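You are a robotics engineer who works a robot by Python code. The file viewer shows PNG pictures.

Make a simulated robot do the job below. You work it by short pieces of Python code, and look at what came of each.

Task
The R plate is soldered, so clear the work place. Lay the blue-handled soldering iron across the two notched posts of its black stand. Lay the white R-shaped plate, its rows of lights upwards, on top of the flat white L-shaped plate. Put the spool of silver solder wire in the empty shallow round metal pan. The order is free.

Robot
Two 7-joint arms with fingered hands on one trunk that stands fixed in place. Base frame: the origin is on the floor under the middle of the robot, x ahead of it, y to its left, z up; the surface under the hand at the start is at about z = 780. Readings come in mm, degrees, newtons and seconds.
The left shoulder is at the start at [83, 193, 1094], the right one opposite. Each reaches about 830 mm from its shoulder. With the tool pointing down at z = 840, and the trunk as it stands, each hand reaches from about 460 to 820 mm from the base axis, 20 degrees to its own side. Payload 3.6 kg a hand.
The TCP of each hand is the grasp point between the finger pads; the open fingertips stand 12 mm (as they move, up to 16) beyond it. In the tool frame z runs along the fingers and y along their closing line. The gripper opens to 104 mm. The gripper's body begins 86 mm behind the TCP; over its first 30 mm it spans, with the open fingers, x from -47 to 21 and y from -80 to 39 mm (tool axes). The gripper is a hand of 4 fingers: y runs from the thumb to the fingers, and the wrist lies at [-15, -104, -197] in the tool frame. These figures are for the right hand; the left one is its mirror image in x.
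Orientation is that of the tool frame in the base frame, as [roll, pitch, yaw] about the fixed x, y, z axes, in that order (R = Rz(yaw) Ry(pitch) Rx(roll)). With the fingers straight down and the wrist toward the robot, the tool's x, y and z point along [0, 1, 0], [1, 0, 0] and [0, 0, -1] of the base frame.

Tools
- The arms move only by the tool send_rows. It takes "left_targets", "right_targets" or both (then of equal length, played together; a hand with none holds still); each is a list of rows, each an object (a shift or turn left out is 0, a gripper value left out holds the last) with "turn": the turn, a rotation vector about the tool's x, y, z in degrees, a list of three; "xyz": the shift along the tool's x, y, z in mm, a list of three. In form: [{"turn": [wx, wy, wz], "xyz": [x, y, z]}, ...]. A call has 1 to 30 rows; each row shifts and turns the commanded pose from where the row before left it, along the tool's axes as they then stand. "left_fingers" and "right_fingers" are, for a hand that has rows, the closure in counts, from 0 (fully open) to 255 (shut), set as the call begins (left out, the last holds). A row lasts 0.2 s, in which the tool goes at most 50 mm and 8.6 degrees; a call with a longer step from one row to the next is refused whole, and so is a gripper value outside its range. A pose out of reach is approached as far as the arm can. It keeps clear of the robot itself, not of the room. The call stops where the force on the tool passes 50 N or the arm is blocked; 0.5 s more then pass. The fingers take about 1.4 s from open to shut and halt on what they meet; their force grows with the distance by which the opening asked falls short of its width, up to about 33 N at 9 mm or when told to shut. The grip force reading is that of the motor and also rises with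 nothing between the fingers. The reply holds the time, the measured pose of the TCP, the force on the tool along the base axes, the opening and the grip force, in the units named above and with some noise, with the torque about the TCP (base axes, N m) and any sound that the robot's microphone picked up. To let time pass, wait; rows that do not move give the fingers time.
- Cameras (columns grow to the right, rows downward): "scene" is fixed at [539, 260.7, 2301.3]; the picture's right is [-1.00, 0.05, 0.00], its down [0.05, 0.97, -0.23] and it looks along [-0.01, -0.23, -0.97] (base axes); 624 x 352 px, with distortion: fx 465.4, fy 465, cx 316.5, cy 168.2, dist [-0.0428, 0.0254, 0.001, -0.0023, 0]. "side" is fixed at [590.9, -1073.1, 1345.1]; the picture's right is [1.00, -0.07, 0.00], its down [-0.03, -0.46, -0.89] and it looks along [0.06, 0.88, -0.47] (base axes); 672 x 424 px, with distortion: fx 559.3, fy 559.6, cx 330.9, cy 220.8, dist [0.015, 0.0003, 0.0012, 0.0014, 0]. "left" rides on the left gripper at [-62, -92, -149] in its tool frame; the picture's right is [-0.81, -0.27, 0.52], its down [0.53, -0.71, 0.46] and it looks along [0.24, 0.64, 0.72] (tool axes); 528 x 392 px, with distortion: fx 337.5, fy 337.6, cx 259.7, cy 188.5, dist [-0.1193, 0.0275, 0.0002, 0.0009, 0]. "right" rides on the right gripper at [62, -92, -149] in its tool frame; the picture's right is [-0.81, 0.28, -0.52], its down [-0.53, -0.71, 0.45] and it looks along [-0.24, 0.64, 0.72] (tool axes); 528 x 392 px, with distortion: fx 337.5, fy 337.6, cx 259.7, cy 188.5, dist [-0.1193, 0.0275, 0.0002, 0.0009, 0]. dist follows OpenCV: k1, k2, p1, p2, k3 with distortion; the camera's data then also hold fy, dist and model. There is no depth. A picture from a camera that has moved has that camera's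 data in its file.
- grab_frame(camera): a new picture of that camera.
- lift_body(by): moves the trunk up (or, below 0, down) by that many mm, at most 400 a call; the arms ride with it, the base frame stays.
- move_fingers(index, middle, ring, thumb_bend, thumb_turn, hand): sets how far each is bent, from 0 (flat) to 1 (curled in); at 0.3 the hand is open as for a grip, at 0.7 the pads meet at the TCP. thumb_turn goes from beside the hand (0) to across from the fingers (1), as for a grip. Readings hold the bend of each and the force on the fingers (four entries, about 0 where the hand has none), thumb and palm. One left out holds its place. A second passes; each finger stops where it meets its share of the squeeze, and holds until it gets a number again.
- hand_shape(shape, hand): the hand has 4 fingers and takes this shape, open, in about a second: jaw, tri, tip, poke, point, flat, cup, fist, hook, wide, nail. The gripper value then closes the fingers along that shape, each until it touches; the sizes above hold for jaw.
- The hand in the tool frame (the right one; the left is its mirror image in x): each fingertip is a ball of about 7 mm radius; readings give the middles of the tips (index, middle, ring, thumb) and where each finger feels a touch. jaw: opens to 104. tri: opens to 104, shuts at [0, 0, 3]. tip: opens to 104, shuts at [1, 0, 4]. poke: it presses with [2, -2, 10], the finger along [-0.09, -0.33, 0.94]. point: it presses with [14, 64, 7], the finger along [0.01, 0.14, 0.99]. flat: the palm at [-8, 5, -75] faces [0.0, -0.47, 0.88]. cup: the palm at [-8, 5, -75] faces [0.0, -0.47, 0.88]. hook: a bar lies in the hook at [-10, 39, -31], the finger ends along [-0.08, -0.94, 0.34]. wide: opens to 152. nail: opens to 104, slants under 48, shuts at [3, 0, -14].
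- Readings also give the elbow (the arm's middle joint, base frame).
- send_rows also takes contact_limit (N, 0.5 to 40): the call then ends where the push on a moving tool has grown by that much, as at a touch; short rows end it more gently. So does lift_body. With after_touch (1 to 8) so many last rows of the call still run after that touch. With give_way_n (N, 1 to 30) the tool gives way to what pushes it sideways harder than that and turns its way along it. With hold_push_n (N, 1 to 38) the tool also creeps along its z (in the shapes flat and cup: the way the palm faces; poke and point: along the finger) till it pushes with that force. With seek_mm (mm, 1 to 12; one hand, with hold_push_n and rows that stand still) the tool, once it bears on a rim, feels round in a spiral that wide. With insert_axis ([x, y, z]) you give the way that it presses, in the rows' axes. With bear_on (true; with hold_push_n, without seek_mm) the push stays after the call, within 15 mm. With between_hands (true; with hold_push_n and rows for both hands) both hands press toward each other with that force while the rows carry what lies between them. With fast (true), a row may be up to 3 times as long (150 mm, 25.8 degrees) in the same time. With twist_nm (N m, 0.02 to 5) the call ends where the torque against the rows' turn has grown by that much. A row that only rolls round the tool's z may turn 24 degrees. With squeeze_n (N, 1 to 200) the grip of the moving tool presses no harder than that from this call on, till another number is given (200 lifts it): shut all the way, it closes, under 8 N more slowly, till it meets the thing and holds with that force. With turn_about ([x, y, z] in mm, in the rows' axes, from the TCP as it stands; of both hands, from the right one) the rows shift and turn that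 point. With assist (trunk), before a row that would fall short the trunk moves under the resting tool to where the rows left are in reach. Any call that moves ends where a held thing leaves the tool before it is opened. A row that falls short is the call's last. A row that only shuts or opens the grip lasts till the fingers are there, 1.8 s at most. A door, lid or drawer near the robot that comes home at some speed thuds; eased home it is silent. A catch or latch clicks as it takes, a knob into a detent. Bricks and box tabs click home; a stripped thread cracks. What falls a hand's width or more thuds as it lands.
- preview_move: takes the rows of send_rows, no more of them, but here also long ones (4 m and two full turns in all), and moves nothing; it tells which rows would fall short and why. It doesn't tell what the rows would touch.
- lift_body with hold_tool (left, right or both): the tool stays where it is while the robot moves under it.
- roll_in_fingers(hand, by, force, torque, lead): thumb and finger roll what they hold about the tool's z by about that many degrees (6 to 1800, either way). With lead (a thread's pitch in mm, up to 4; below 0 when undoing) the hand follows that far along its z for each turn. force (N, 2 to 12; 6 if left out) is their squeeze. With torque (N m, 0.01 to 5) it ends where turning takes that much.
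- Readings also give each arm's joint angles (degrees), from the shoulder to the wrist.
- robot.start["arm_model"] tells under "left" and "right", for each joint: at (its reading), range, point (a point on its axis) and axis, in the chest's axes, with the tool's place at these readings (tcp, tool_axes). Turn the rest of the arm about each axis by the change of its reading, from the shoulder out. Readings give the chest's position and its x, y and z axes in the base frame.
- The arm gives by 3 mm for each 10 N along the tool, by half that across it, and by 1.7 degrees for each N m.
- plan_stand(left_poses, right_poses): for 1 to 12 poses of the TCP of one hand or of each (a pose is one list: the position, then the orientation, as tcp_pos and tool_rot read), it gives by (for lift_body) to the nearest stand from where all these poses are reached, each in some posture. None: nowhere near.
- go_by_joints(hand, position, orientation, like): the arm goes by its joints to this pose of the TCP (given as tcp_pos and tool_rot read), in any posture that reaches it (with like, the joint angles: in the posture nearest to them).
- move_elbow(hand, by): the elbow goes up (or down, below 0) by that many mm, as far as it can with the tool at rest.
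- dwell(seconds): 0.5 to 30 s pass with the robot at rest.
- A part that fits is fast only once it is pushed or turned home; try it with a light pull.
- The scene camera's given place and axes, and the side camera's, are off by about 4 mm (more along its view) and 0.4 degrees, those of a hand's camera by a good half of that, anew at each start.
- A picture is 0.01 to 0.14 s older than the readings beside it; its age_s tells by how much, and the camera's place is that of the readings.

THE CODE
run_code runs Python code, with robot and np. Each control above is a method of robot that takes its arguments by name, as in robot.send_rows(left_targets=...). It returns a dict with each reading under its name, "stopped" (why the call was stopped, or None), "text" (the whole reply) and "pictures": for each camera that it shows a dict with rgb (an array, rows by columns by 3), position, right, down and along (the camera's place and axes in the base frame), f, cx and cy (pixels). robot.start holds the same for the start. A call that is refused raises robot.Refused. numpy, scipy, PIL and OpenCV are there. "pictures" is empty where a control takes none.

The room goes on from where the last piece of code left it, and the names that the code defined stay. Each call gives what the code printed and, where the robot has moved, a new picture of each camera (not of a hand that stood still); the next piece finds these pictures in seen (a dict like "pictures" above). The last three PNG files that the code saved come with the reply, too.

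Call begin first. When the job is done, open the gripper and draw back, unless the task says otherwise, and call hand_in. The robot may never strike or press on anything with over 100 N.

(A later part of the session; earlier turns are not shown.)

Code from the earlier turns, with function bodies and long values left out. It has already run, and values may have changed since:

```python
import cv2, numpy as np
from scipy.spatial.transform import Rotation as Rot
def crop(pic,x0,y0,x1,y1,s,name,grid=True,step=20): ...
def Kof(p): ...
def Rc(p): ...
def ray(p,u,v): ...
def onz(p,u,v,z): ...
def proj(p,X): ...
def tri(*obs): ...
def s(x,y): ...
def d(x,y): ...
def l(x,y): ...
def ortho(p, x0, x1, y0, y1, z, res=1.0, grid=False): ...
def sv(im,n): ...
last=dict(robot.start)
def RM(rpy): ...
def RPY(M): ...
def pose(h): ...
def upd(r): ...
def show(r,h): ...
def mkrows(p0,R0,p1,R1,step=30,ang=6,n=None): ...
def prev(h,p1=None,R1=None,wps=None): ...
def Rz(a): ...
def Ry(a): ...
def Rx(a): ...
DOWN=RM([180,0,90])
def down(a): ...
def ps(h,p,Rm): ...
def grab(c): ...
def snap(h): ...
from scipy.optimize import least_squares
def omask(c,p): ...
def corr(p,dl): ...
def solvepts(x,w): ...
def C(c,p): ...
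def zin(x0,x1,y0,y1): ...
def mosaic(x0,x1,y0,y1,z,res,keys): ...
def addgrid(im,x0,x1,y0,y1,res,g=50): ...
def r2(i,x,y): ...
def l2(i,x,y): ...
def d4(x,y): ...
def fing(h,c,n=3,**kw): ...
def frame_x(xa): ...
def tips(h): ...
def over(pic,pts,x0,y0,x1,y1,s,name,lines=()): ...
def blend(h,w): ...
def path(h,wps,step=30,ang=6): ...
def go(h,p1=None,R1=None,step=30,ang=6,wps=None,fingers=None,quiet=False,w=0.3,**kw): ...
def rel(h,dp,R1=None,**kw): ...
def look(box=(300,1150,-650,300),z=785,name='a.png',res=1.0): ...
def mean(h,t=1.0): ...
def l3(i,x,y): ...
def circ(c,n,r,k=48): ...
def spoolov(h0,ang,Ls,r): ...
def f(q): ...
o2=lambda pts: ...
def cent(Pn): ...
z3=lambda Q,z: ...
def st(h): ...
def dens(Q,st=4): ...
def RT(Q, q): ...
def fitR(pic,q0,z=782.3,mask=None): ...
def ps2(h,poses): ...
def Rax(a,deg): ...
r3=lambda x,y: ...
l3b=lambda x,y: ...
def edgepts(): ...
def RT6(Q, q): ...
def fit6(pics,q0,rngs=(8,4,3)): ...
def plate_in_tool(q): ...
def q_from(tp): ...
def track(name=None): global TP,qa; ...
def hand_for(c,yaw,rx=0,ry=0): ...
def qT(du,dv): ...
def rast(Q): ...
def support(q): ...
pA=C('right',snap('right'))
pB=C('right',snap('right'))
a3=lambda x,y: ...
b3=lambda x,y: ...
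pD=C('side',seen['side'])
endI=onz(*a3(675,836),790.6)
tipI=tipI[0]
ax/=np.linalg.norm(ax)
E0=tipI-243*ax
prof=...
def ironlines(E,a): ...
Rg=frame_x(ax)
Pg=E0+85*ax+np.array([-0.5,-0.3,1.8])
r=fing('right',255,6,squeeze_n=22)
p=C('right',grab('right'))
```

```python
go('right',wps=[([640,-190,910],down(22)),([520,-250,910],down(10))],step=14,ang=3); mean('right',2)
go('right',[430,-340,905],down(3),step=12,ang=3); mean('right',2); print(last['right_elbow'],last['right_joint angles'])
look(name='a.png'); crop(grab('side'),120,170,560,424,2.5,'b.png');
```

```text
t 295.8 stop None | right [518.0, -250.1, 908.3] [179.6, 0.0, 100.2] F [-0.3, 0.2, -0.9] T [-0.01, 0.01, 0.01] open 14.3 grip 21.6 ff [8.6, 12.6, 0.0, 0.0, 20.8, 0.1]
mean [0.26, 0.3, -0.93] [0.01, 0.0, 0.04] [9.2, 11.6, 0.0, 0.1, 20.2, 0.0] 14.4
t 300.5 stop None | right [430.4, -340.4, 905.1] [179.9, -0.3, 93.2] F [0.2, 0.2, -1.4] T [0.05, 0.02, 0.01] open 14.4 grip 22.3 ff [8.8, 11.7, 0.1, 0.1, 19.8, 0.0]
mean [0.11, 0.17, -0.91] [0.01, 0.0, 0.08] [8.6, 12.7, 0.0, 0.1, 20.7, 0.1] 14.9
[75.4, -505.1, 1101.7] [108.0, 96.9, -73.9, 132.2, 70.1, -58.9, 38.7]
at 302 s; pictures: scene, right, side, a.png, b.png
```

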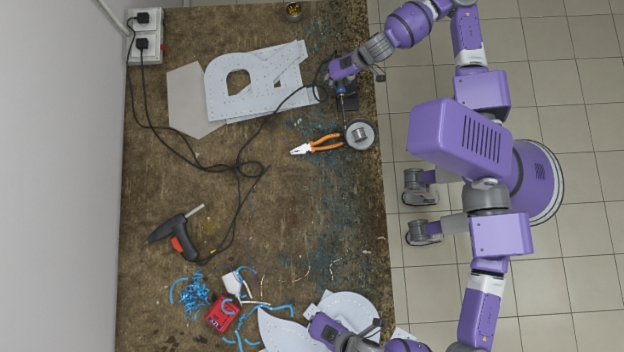

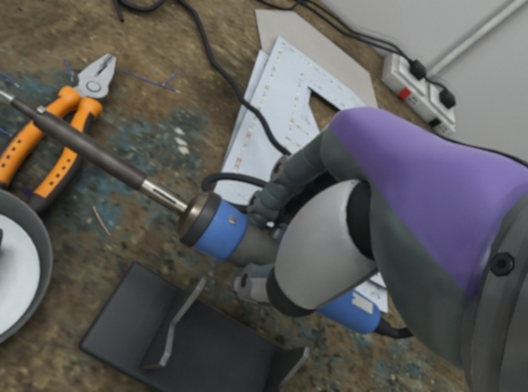

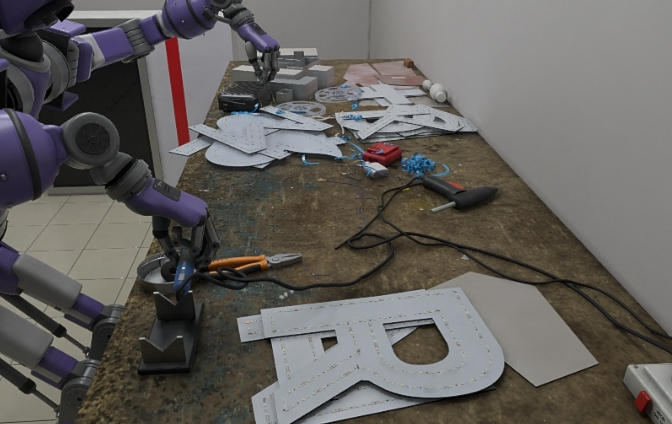

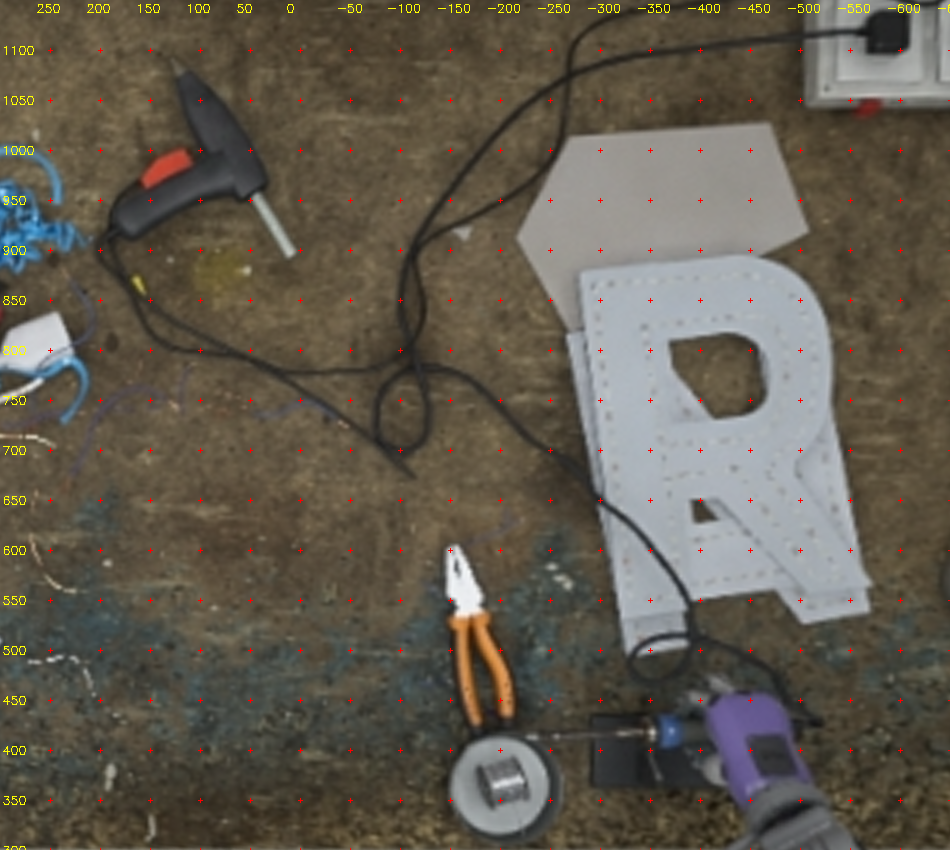

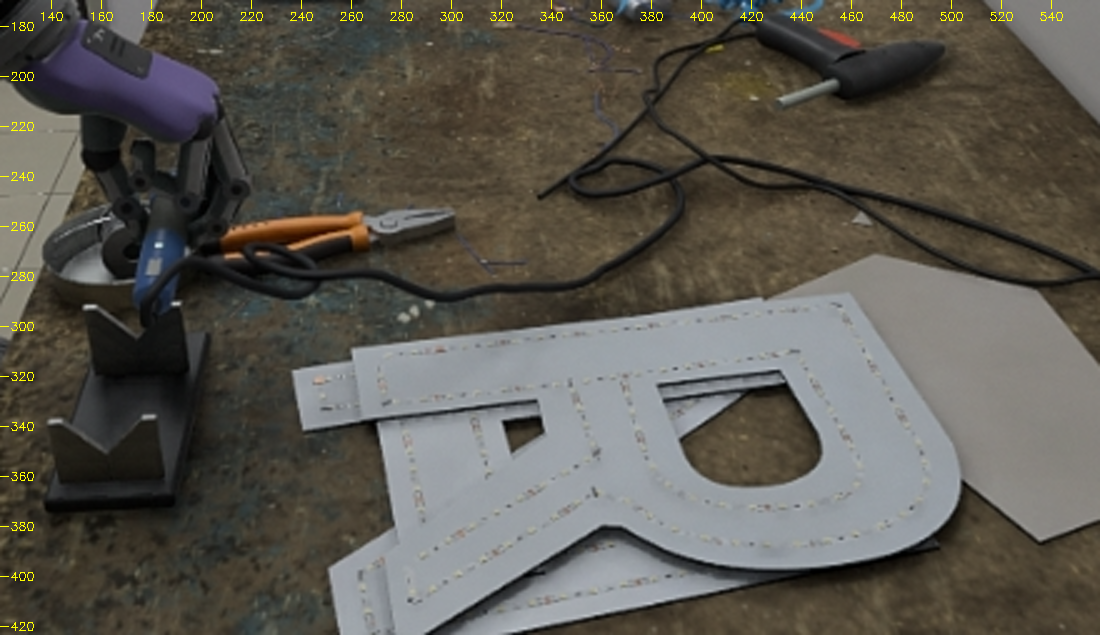

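```python
prev('right',wps=[([378,-425,885],down(-5)),([400,-393,870],down(0)),([400,-393,828],down(0))])
go('right',[378,-425,890],down(-6),step=10,ang=2); mean('right',2)
go('right',[400,-393,872],down(0),step=6,ang=2); mean('right',3); print(last['right_elbow'],last['right_joint angles'])
pr=C('right',grab('right')); pD=C('side',grab('side')); pS=look(name='c.png')
crop(pr,0,60,440,392,3,'a.png'); crop(pD,120,220,280,390,6,'b.png',step=10);
```

```text
every row is in reach
right fingertips at the last pose, as now bent (base frame): [[415.0, -385.0, 824.0], [415.0, -403.0, 825.0], [396.0, -419.0, 893.0], [385.0, -394.0, 825.0]]
t 305.1 stop None | right [377.9, -425.8, 888.7] [180.0, 0.2, 83.9] F [0.8, -0.2, -0.2] T [-0.01, 0.03, 0.03] open 14.8 grip 21.7 ff [8.5, 12.8, 0.1, 0.0, 20.7, 0.0]
mean [0.4, 0.32, -0.99] [-0.03, -0.01, 0.07] [8.6, 12.7, 0.1, 0.1, 20.6, 0.0] 14.8
t 309.1 stop None | right [400.7, -392.8, 871.6] [179.8, 0.2, 89.9] F [0.1, 0.1, -1.0] T [0.0, 0.04, 0.01] open 14.8 grip 22.2 ff [8.6, 12.2, 0.0, 0.0, 20.8, 0.0]
mean [0.13, 0.21, -0.7] [0.01, 0.02, 0.02] [8.7, 12.3, 0.0, 0.0, 20.8, 0.1] 14.8
[22.5, -501.4, 1118.0] [105.6, 106.7, -81.9, 130.9, 67.9, -47.5, 34.0]
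at 312 s; pictures: scene, right, side, c.png, a.png, b.png
```

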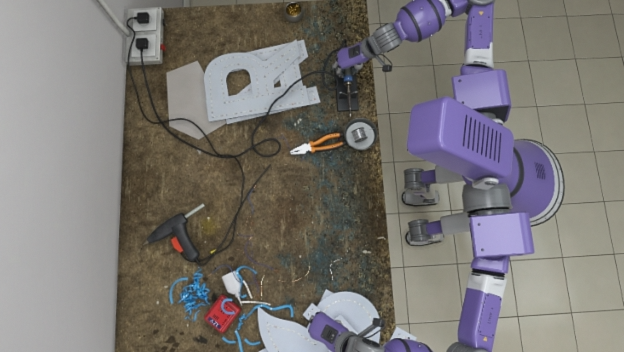

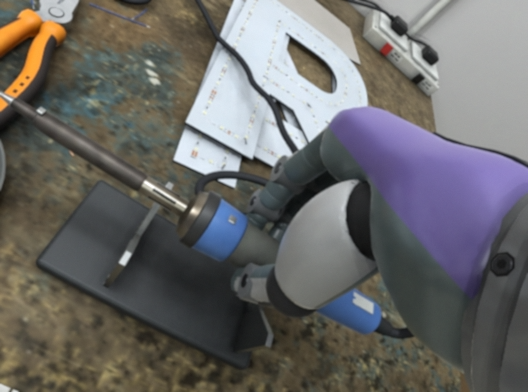

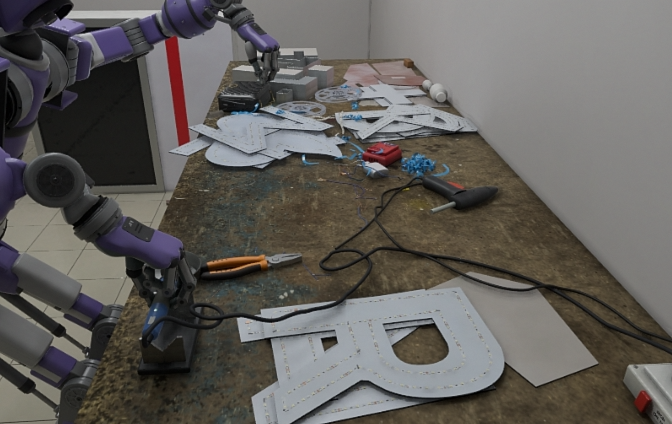

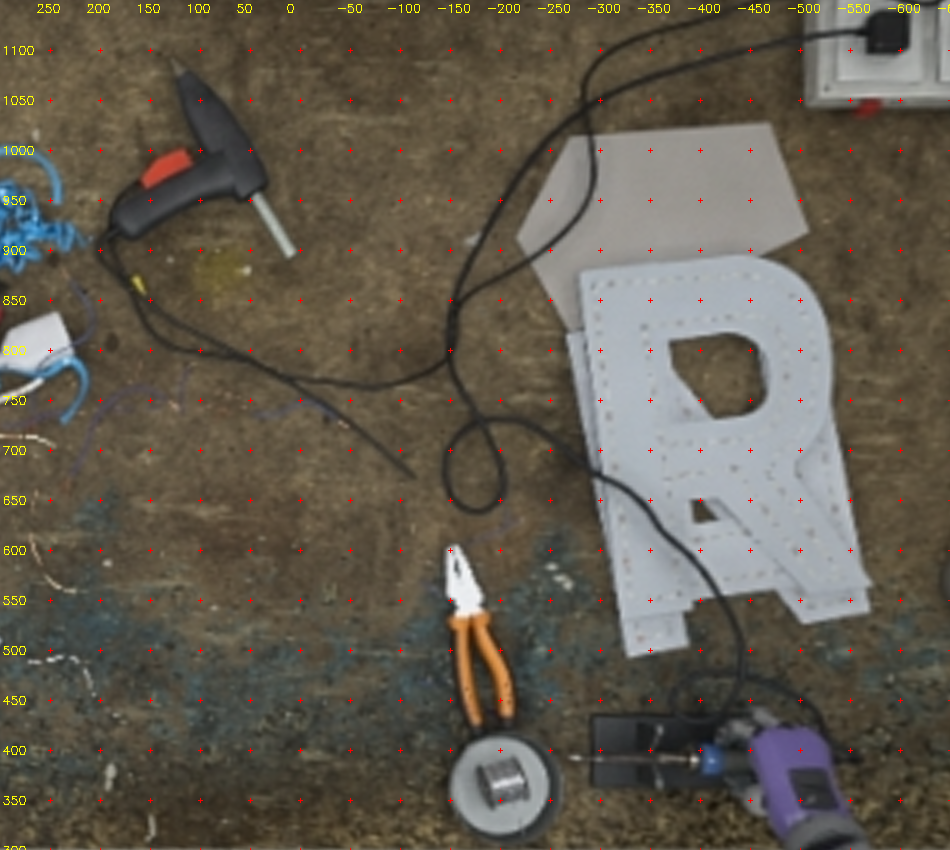

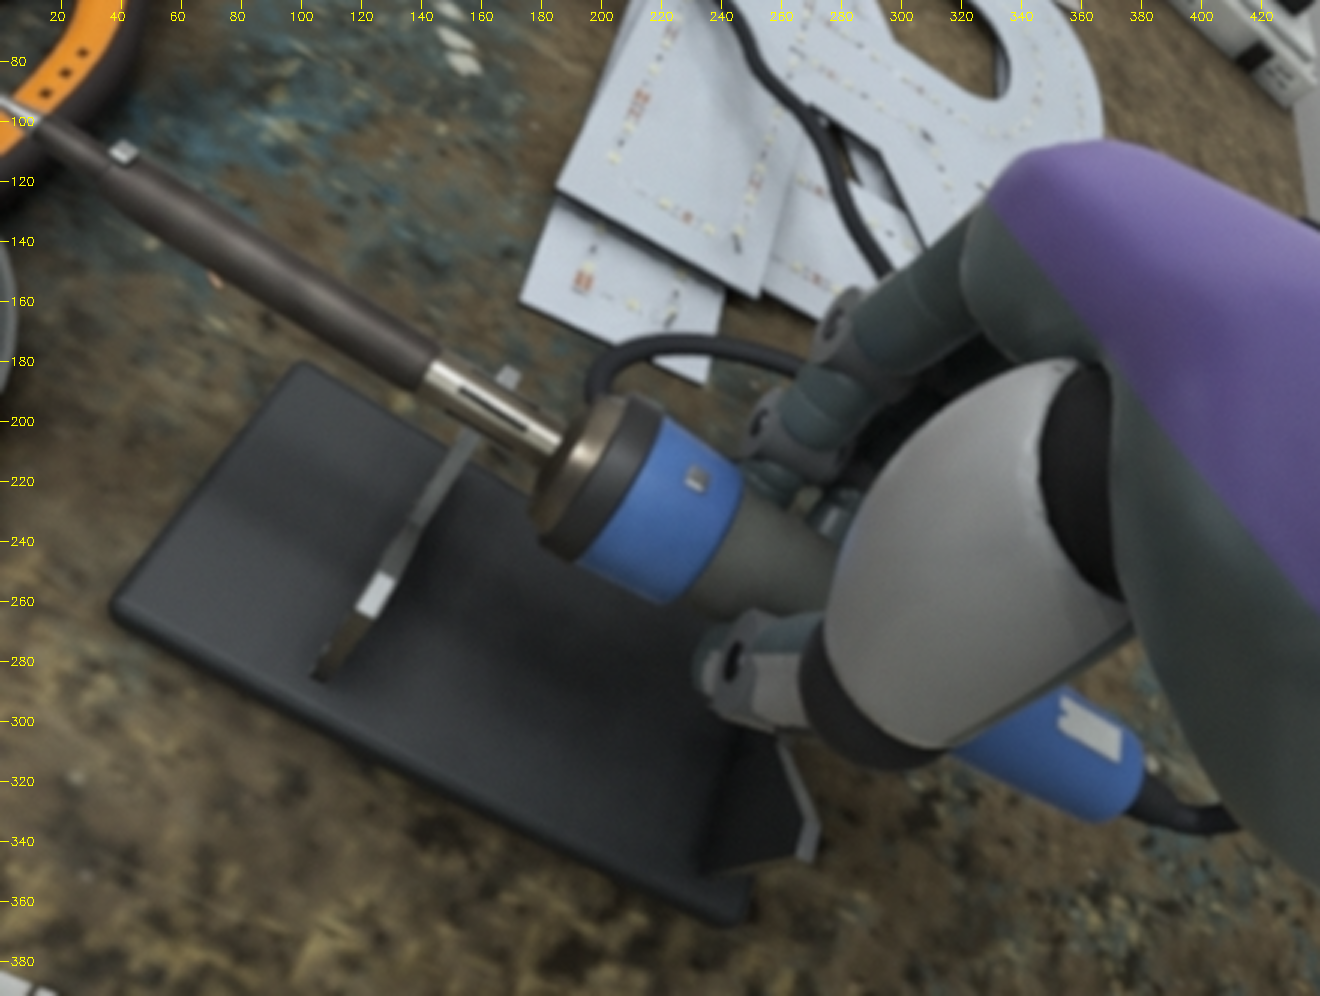

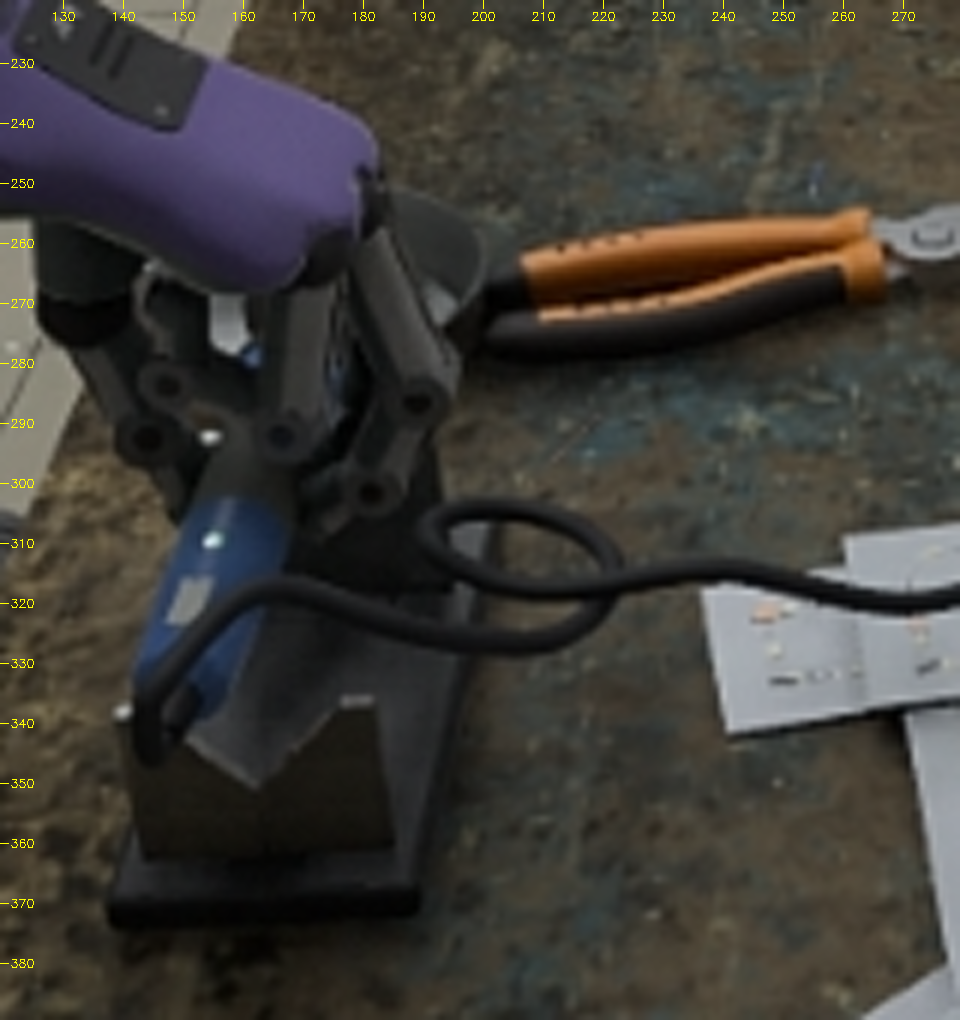

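```python
def fit_iron(obs,E,a,prior=None):
    def un(x):
        a_=np.array([x[3],1,x[4]]); return x[:3],a_/np.linalg.norm(a_)
    def fn(x):
        E_,a_=un(x); out=[]
        for pic,u,v,s_,w_ in obs: out+=list(w_*(proj(pic,E_+s_*a_)[0]-[u,v]))
        if prior is not None:
            c_=prior-E_; out+=list(1.0*(c_-a_*(c_@a_)))
        return out
    r=least_squares(fn,[*E,a[0]/a[1],a[2]/a[1]]); print('res',np.array(fn(r.x))); return un(r.x)
p_,R_=pose('right')
rr=lambda x,y:(pr,x/3-.5,60+y/3-.5); dd=lambda x,y:(pD,120+x/6-.5,220+y/6-.5)
print('label',tri(rr(1090,729),dd(187,601)))
obs=[(*rr(115,163),215,1),(*rr(428,374),160,1),(*rr(548,446),134,.5),(*rr(1127,786),0,.5),(*dd(180,695),0,1)]
E1,a1=fit_iron(obs,p_-88*R_[:,0],R_[:,0],p_+R_@[0,0.5,0.5]); print(E1,a1*100,[E1+s_*a1 for s_ in (45,145,243)])
print('in tool',R_.T@(E1-p_),R_.T@a1*100)
over(pr,[],0,60,440,392,3,'a.png',ironlines(E1,a1)); over(pD,[],120,220,280,390,6,'b.png',ironlines(E1,a1)); over(pS,[],310,40,390,140,8,'c.png',[np.array([E1,E1+243*a1])]);
def avgT(h,n=12):
    Fs=[];Ts=[]
    for i in range(n):
        r=upd(robot.dwell(seconds=0.5)); Fs.append(r[h+'_mean force']); Ts.append(r[h+'_ft_torque'])
    print('F',np.round(np.mean(Fs,0),2).tolist(),'T',np.round(np.mean(Ts,0),3).tolist(),r[h+'_finger forces'])
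avgT('right')
```

```text
label (array([ 398.7, -460.8,  885.2]), array([0., 0.]))
res [ 1.   2.6 -1.6 -3.5  1.8  0.2 -1.8 -1.  -0.1  2.4  2.7  0.1 -2.6]
[ 399.8 -482.1  872.4] [ -1.1 100.    1.6] [array([ 399.3, -437.1,  873.1]), array([ 398.2, -337.1,  874.8]), array([ 397.2, -239.1,  876.4])]
in tool [-89.1  -1.1  -0.5] [100.   -1.2  -1.8]
F [0.07, 0.3, -0.84] T [0.007, 0.012, 0.026] [8.7, 12.3, 0.0, 0.0, 20.8, 0.1]
at 318 s; pictures: scene, side, a.png, b.png, c.png
```

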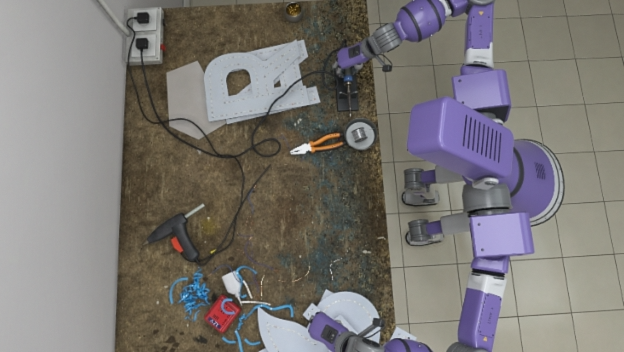

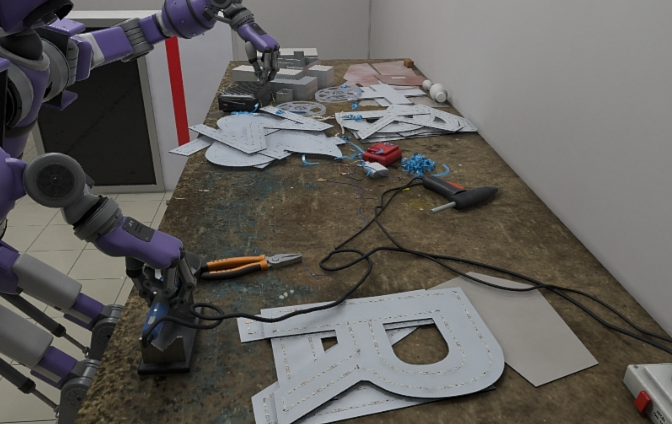

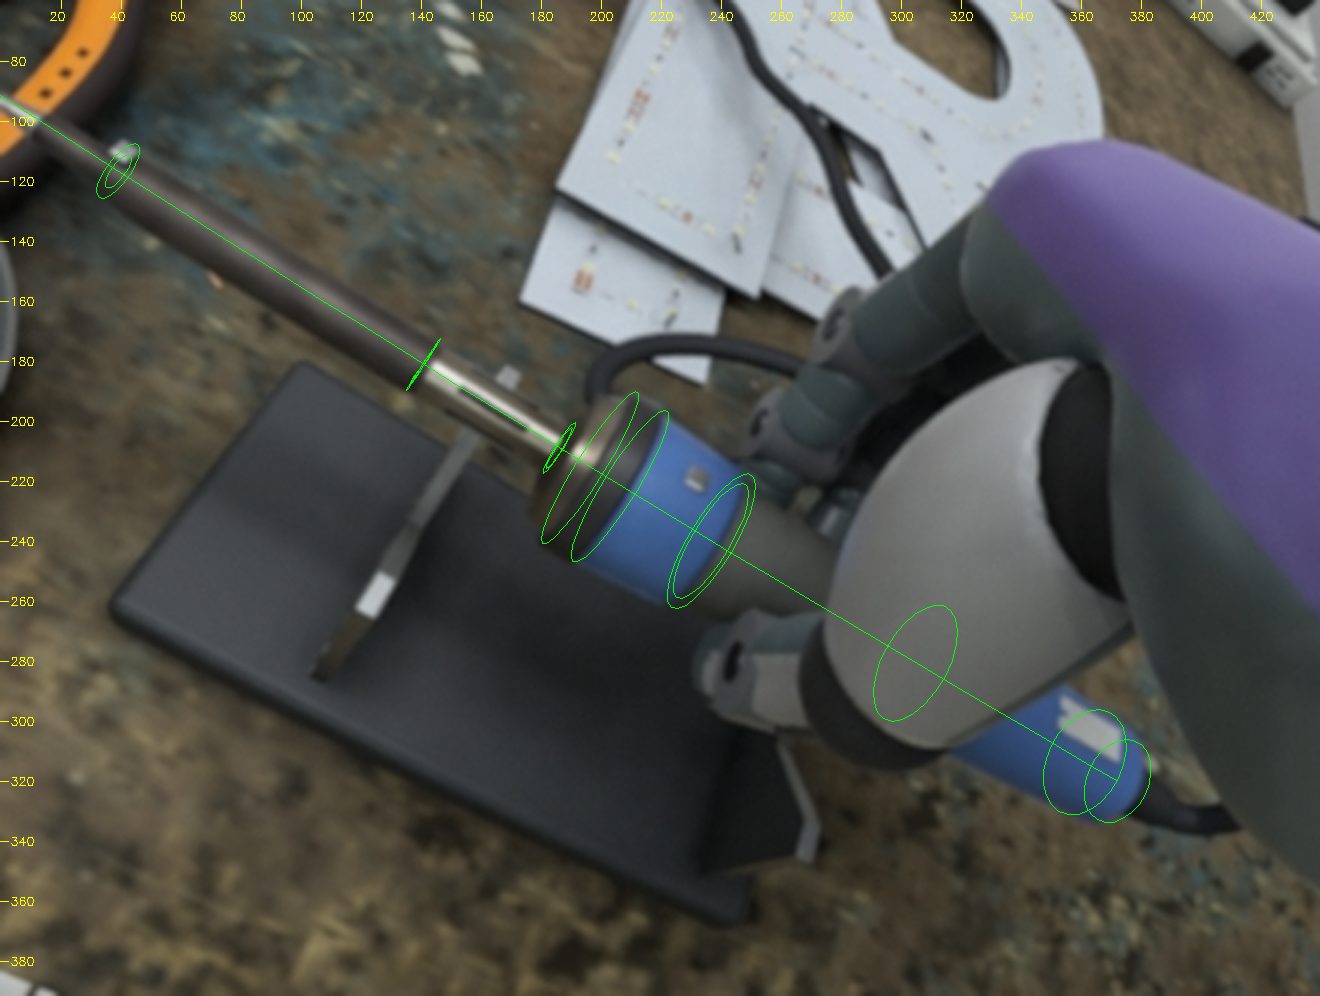

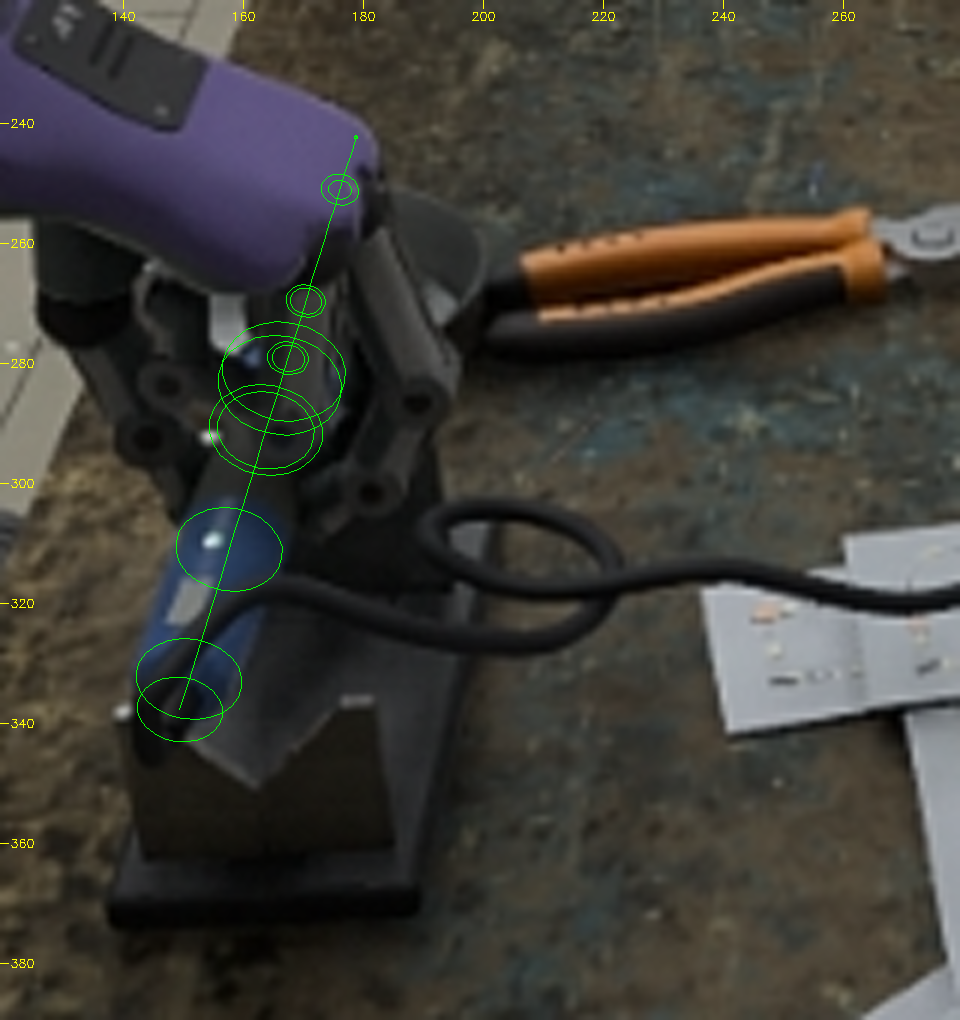

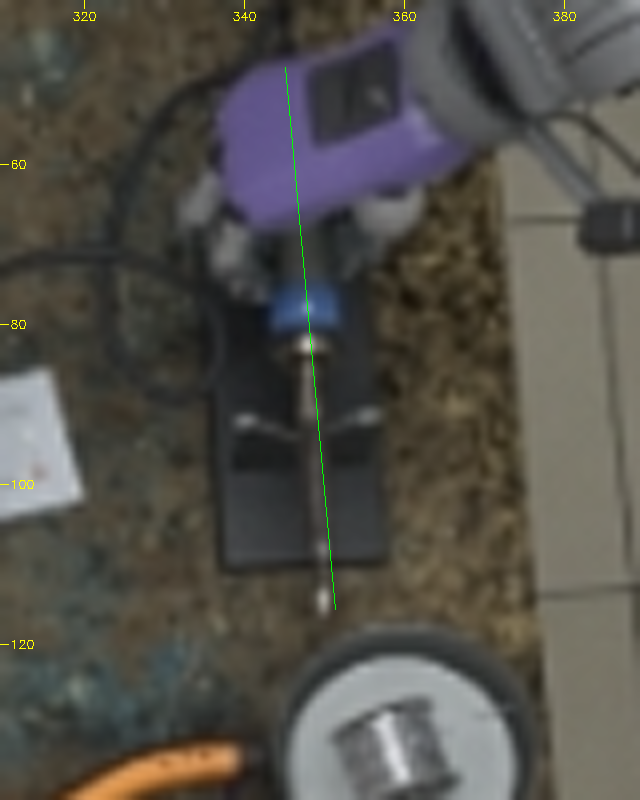

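```python
obs2=obs+[(pS,310+323/8-.5,40+614/8-.5,243,3),(pS,310+306/8-.5,40+312/8-.5,112,2)]
E1,a1=fit_iron(obs2,E1,a1,p_+R_@[0,0.5,0.5]); print(E1,a1*100,[E1+s_*a1 for s_ in (45,145,243)])
Et,at=R_.T@(E1-p_),R_.T@a1; print('in tool',Et,at*100)
NB=np.array([399.5,-435.2,811.3+12*1.41]); NA=np.array([399.7,-335.2,818.7+4.3*1.41])
aT=(NA-NB)/np.linalg.norm(NA-NB); sB=43
def align(a,b):
    v=np.cross(a,b); return Rot.from_rotvec(v/np.linalg.norm(v)*np.arcsin(np.linalg.norm(v))).as_matrix()
RhT=align(DOWN@at,aT)@DOWN; PhT=NB-sB*aT-RhT@Et; print(PhT,RPY(RhT))
go('right',PhT+[0,0,12],RhT,step=5,ang=1.5); avgT('right')
pr=C('right',grab('right')); pD=C('side',grab('side')); pS=C('scene',grab('scene'))
p_,R_=pose('right'); E1=p_+R_@Et; a1=R_@at
over(pr,[NA,NB],0,60,440,392,3,'a.png',ironlines(E1,a1)); crop(pD,120,220,280,390,6,'b.png',step=10); over(pS,[],310,40,390,140,8,'c.png',[np.array([E1,E1+243*a1])]);
```

```text
res [ 2.6  2.9 -2.3 -4.2  1.2 -0.2 -1.8 -0.7 -0.6  1.7  2.2 -0.3  0.   0.4  2.3 -0.  -1.9]
[ 399.  -481.5  873. ] [  0.2 100.    0.1] [array([ 399.1, -436.5,  873.1]), array([ 399.3, -336.5,  873.2]), array([ 399.5, -238.5,  873.3])]
in tool [-88.5  -1.8  -1.2] [100.    0.   -0.3]
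[ 401.4 -389.8  825.2] [180.    2.1  89.9]
t 319.9 stop None | right [402.5, -389.7, 837.2] [179.9, 2.2, 90.1] F [0.5, 0.6, -1.4] T [0.01, 0.02, 0.03] open 14.8 grip 21.6 ff [8.7, 12.1, 0.1, 0.0, 20.9, 0.1]
F [0.12, 0.24, -0.85] T [0.0, 0.012, 0.023] [9.4, 11.2, 0.0, 0.0, 20.2, 0.0]
at 326 s; pictures: scene, right, side, a.png, b.png, c.png
```

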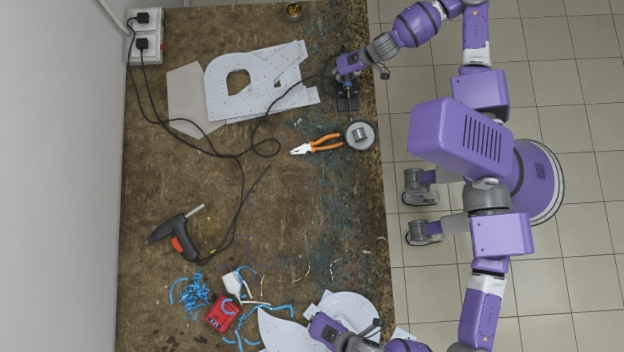

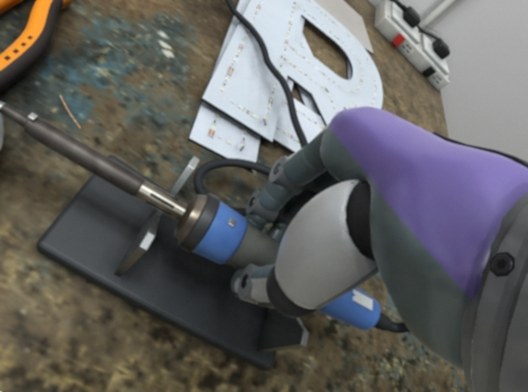

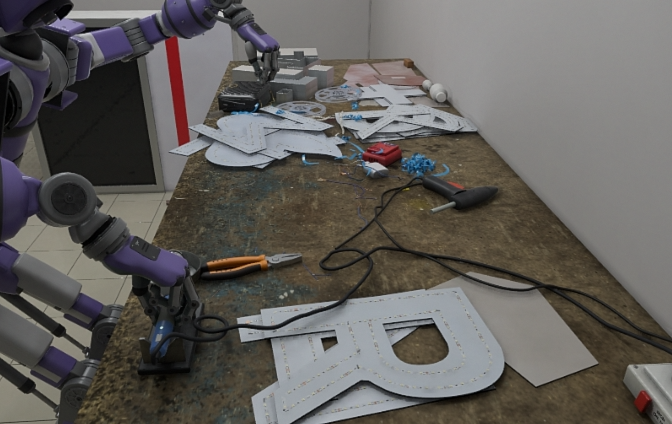

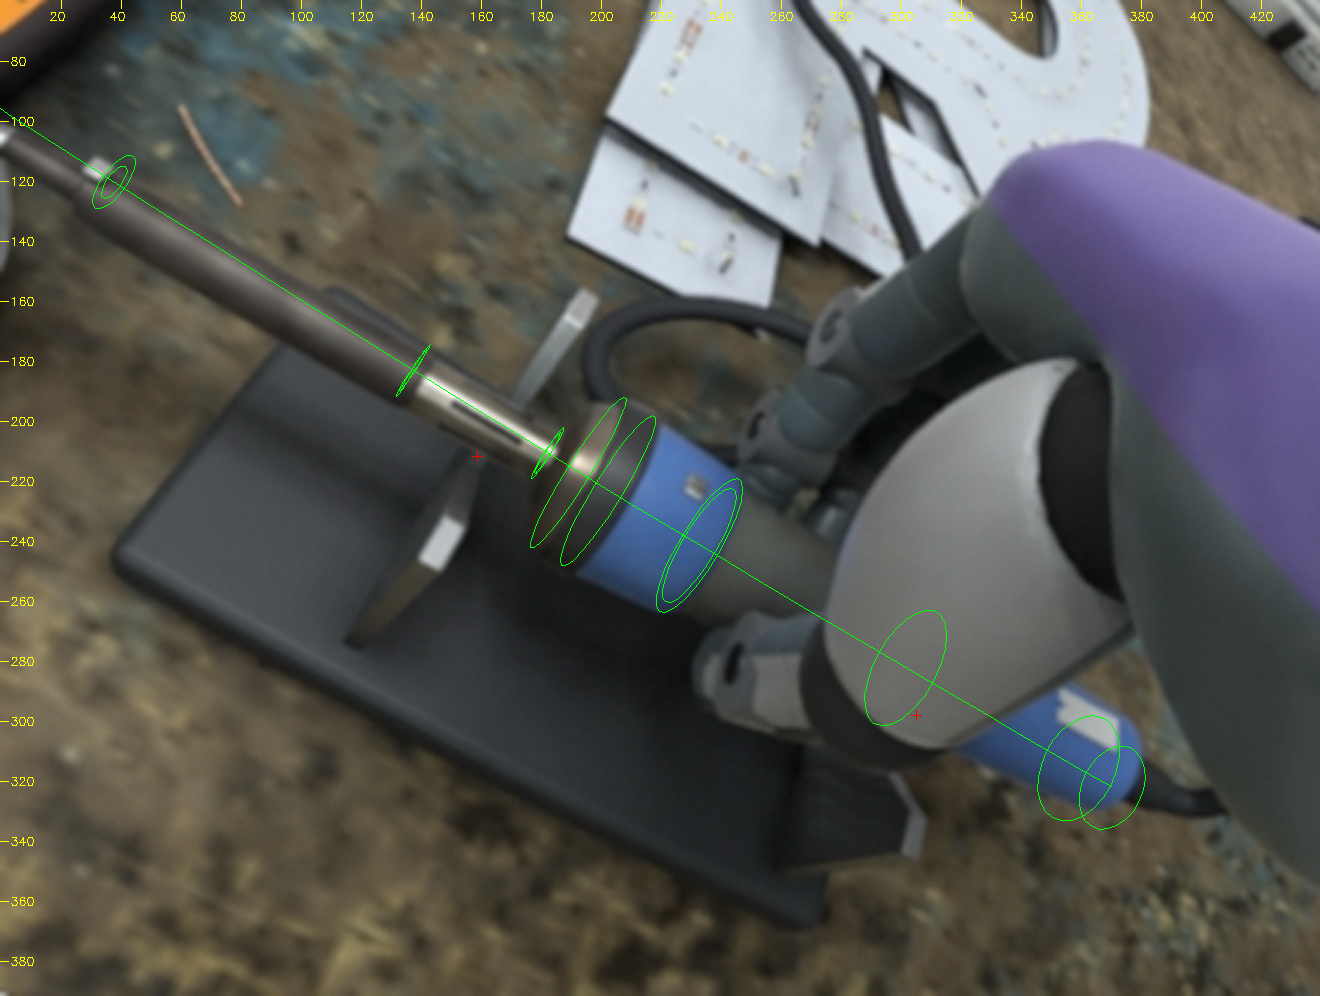

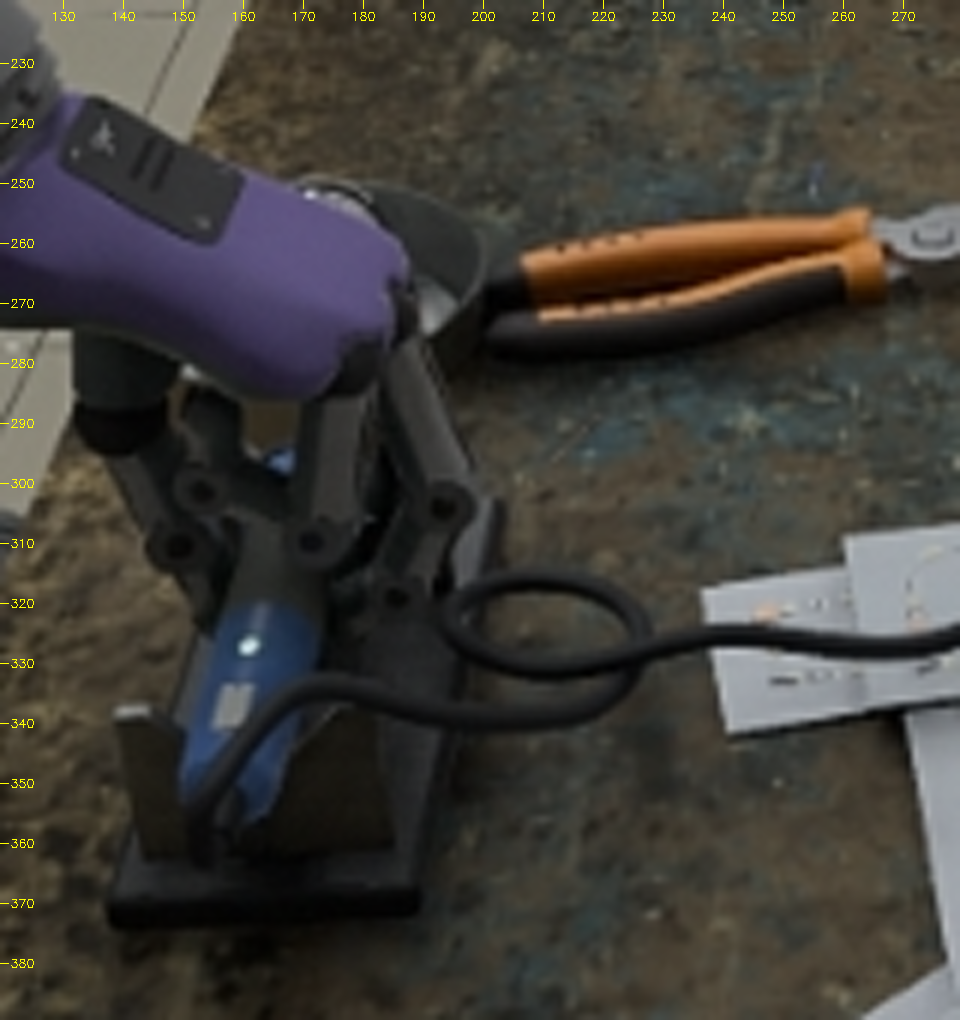

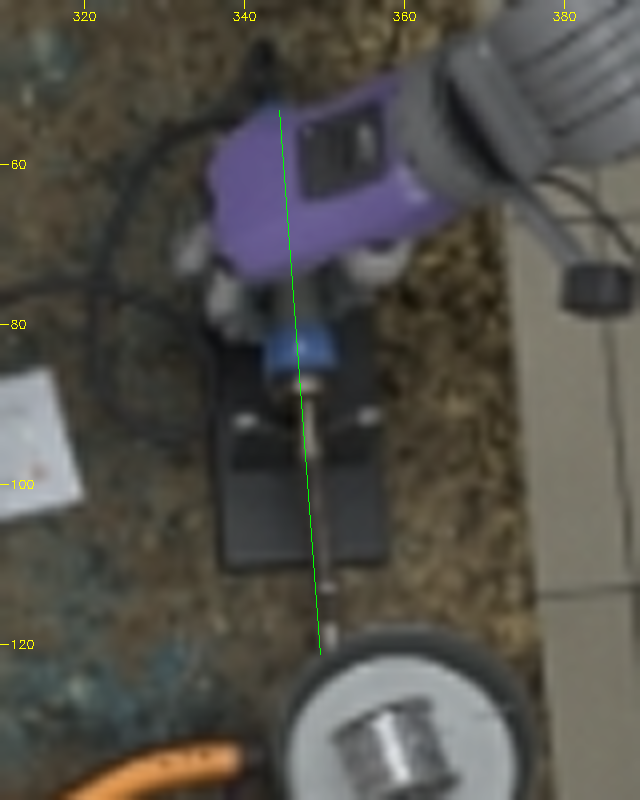

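```python
RhT2=Rz(-1.8)@RhT
go('right',PhT+[-1,0,6],RhT2,step=3,ang=1)
r=go('right',PhT+[-1,0,-5],RhT2,step=0.7,contact_limit=1.5); avgT('right',8)
print(last['right_tcp_pos'],last['right_tool_rot'])
pr=C('right',grab('right')); pD=C('side',grab('side')); pS=C('scene',grab('scene'))
ln=[np.array([NB-sB*aT+s_*aT for s_ in range(0,244,9)])]
over(pr,[NA,NB],0,60,440,392,3,'a.png',ln); over(pD,[NB],120,220,280,390,6,'b.png',ln);
```

```text
t 326.9 stop None | right [399.7, -390.3, 832.4] [179.8, 2.4, 88.2] F [0.7, 0.3, -0.4] T [-0.01, 0.0, 0.05] open 13.1 grip 22.0 ff [9.6, 10.8, 0.0, 0.0, 20.1, 0.0]
t 329.5 stop stopped in row 10 (right hand): the force on the tool changed by as much as was asked; the commanded pose now lies on the row's line, as far along as the tool got | right [399.9, -389.7, 824.7] [179.9, 2.2, 88.3] F [-0.1, -0.4, 0.3] T [0.02, 0.01, 0.07] open 13.1 grip 21.8 ff [8.8, 11.2, 0.1, 0.1, 19.9, 0.1]
F [0.08, 0.12, -0.19] T [0.024, 0.002, 0.043] [7.5, 12.0, 0.0, 0.1, 19.8, 0.0]
[400.0, -389.7, 824.5] [179.9, 2.2, 88.2]
at 334 s; pictures: scene, right, side, a.png, b.png
```

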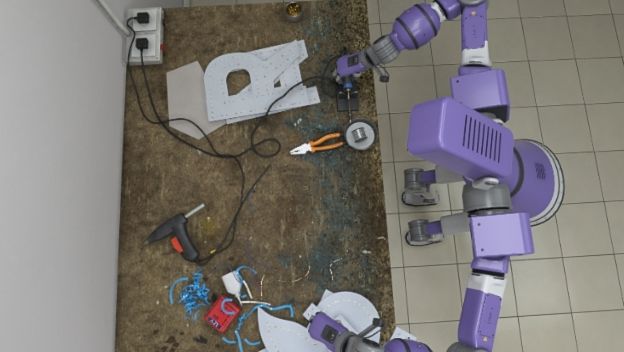

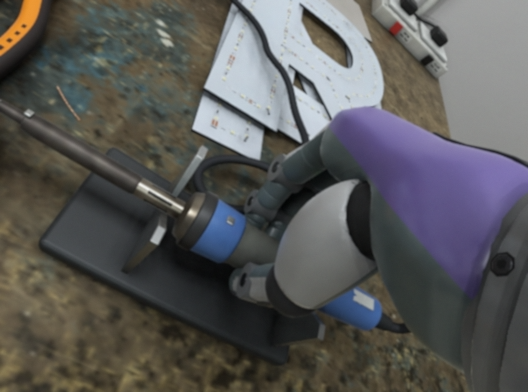

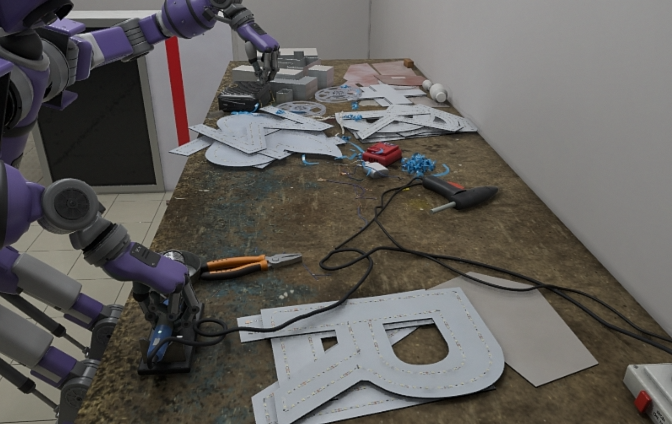

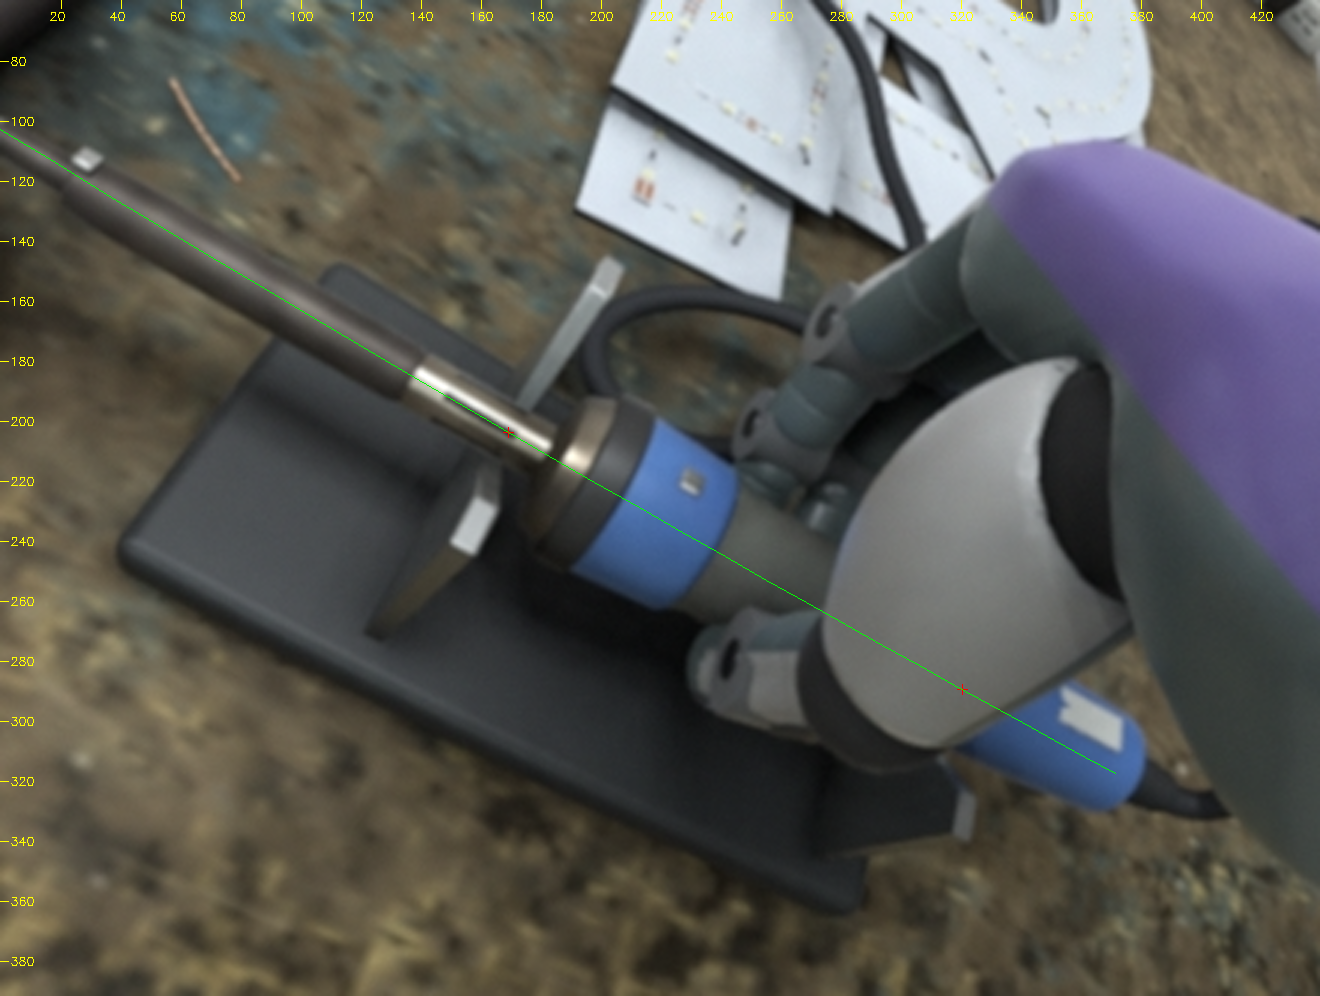

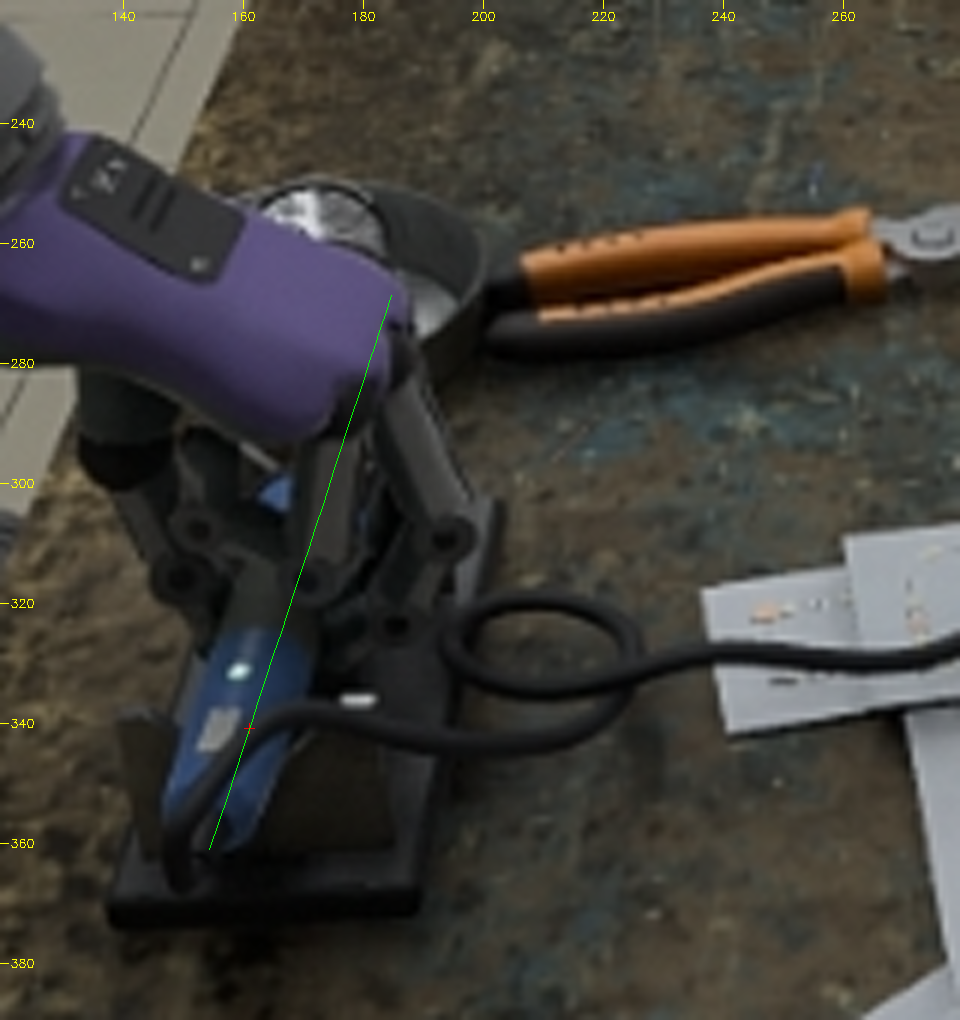

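```python
r=rel('right',[0,0,-1.5],step=0.5,contact_limit=2); avgT('right',4)
for c_ in (205,190,172):
    r=fing('right',c_,4); show(r,'right')
mean('right',2)
pr=C('right',grab('right')); pD=C('side',grab('side'))
over(pr,[NA,NB],0,60,440,392,3,'a.png',ln); over(pD,[NB],120,220,280,390,6,'b.png',ln);
```

```text
t 334.6 stop None | right [400.7, -390.5, 824.8] [179.8, 2.1, 88.3] F [-0.8, 1.0, -1.2] T [0.02, 0.05, 0.05] open 13.8 grip 22.0 ff [6.9, 11.2, 0.0, 0.0, 19.2, 0.1]
F [-0.2, 0.35, -0.38] T [0.03, -0.002, 0.068] [6.9, 11.2, 0.0, 0.0, 19.1, 0.0]
t 338.1 stop None | right [400.8, -390.5, 824.8] [179.9, 2.2, 88.1] F [0.1, 0.1, -0.3] T [0.0, 0.03, -0.01] open 18.8 grip 0.1 ff [0.1, 0.5, 0.1, 0.1, 0.0, 0.0]
t 339.3 stop None | right [400.7, -390.5, 824.9] [179.9, 2.2, 88.1] F [-1.0, 0.7, -0.2] T [0.03, 0.05, 0.01] open 27.8 grip 0.1 ff [0.1, 0.0, 0.0, 0.0, 0.0, 0.1]
t 340.5 stop None | right [400.7, -390.5, 824.9] [179.9, 2.2, 88.1] F [0.3, -0.3, 0.5] T [0.0, -0.01, 0.01] open 33.4 grip 0.1 ff [0.0, 0.1, 0.0, 0.0, 0.0, 0.1]
mean [-0.15, -0.05, -0.07] [-0.02, 0.0, -0.01] [0.0, 0.1, 0.0, 0.0, 0.0, 0.0] 33.4
at 343 s; pictures: scene, right, side, a.png, b.png
```

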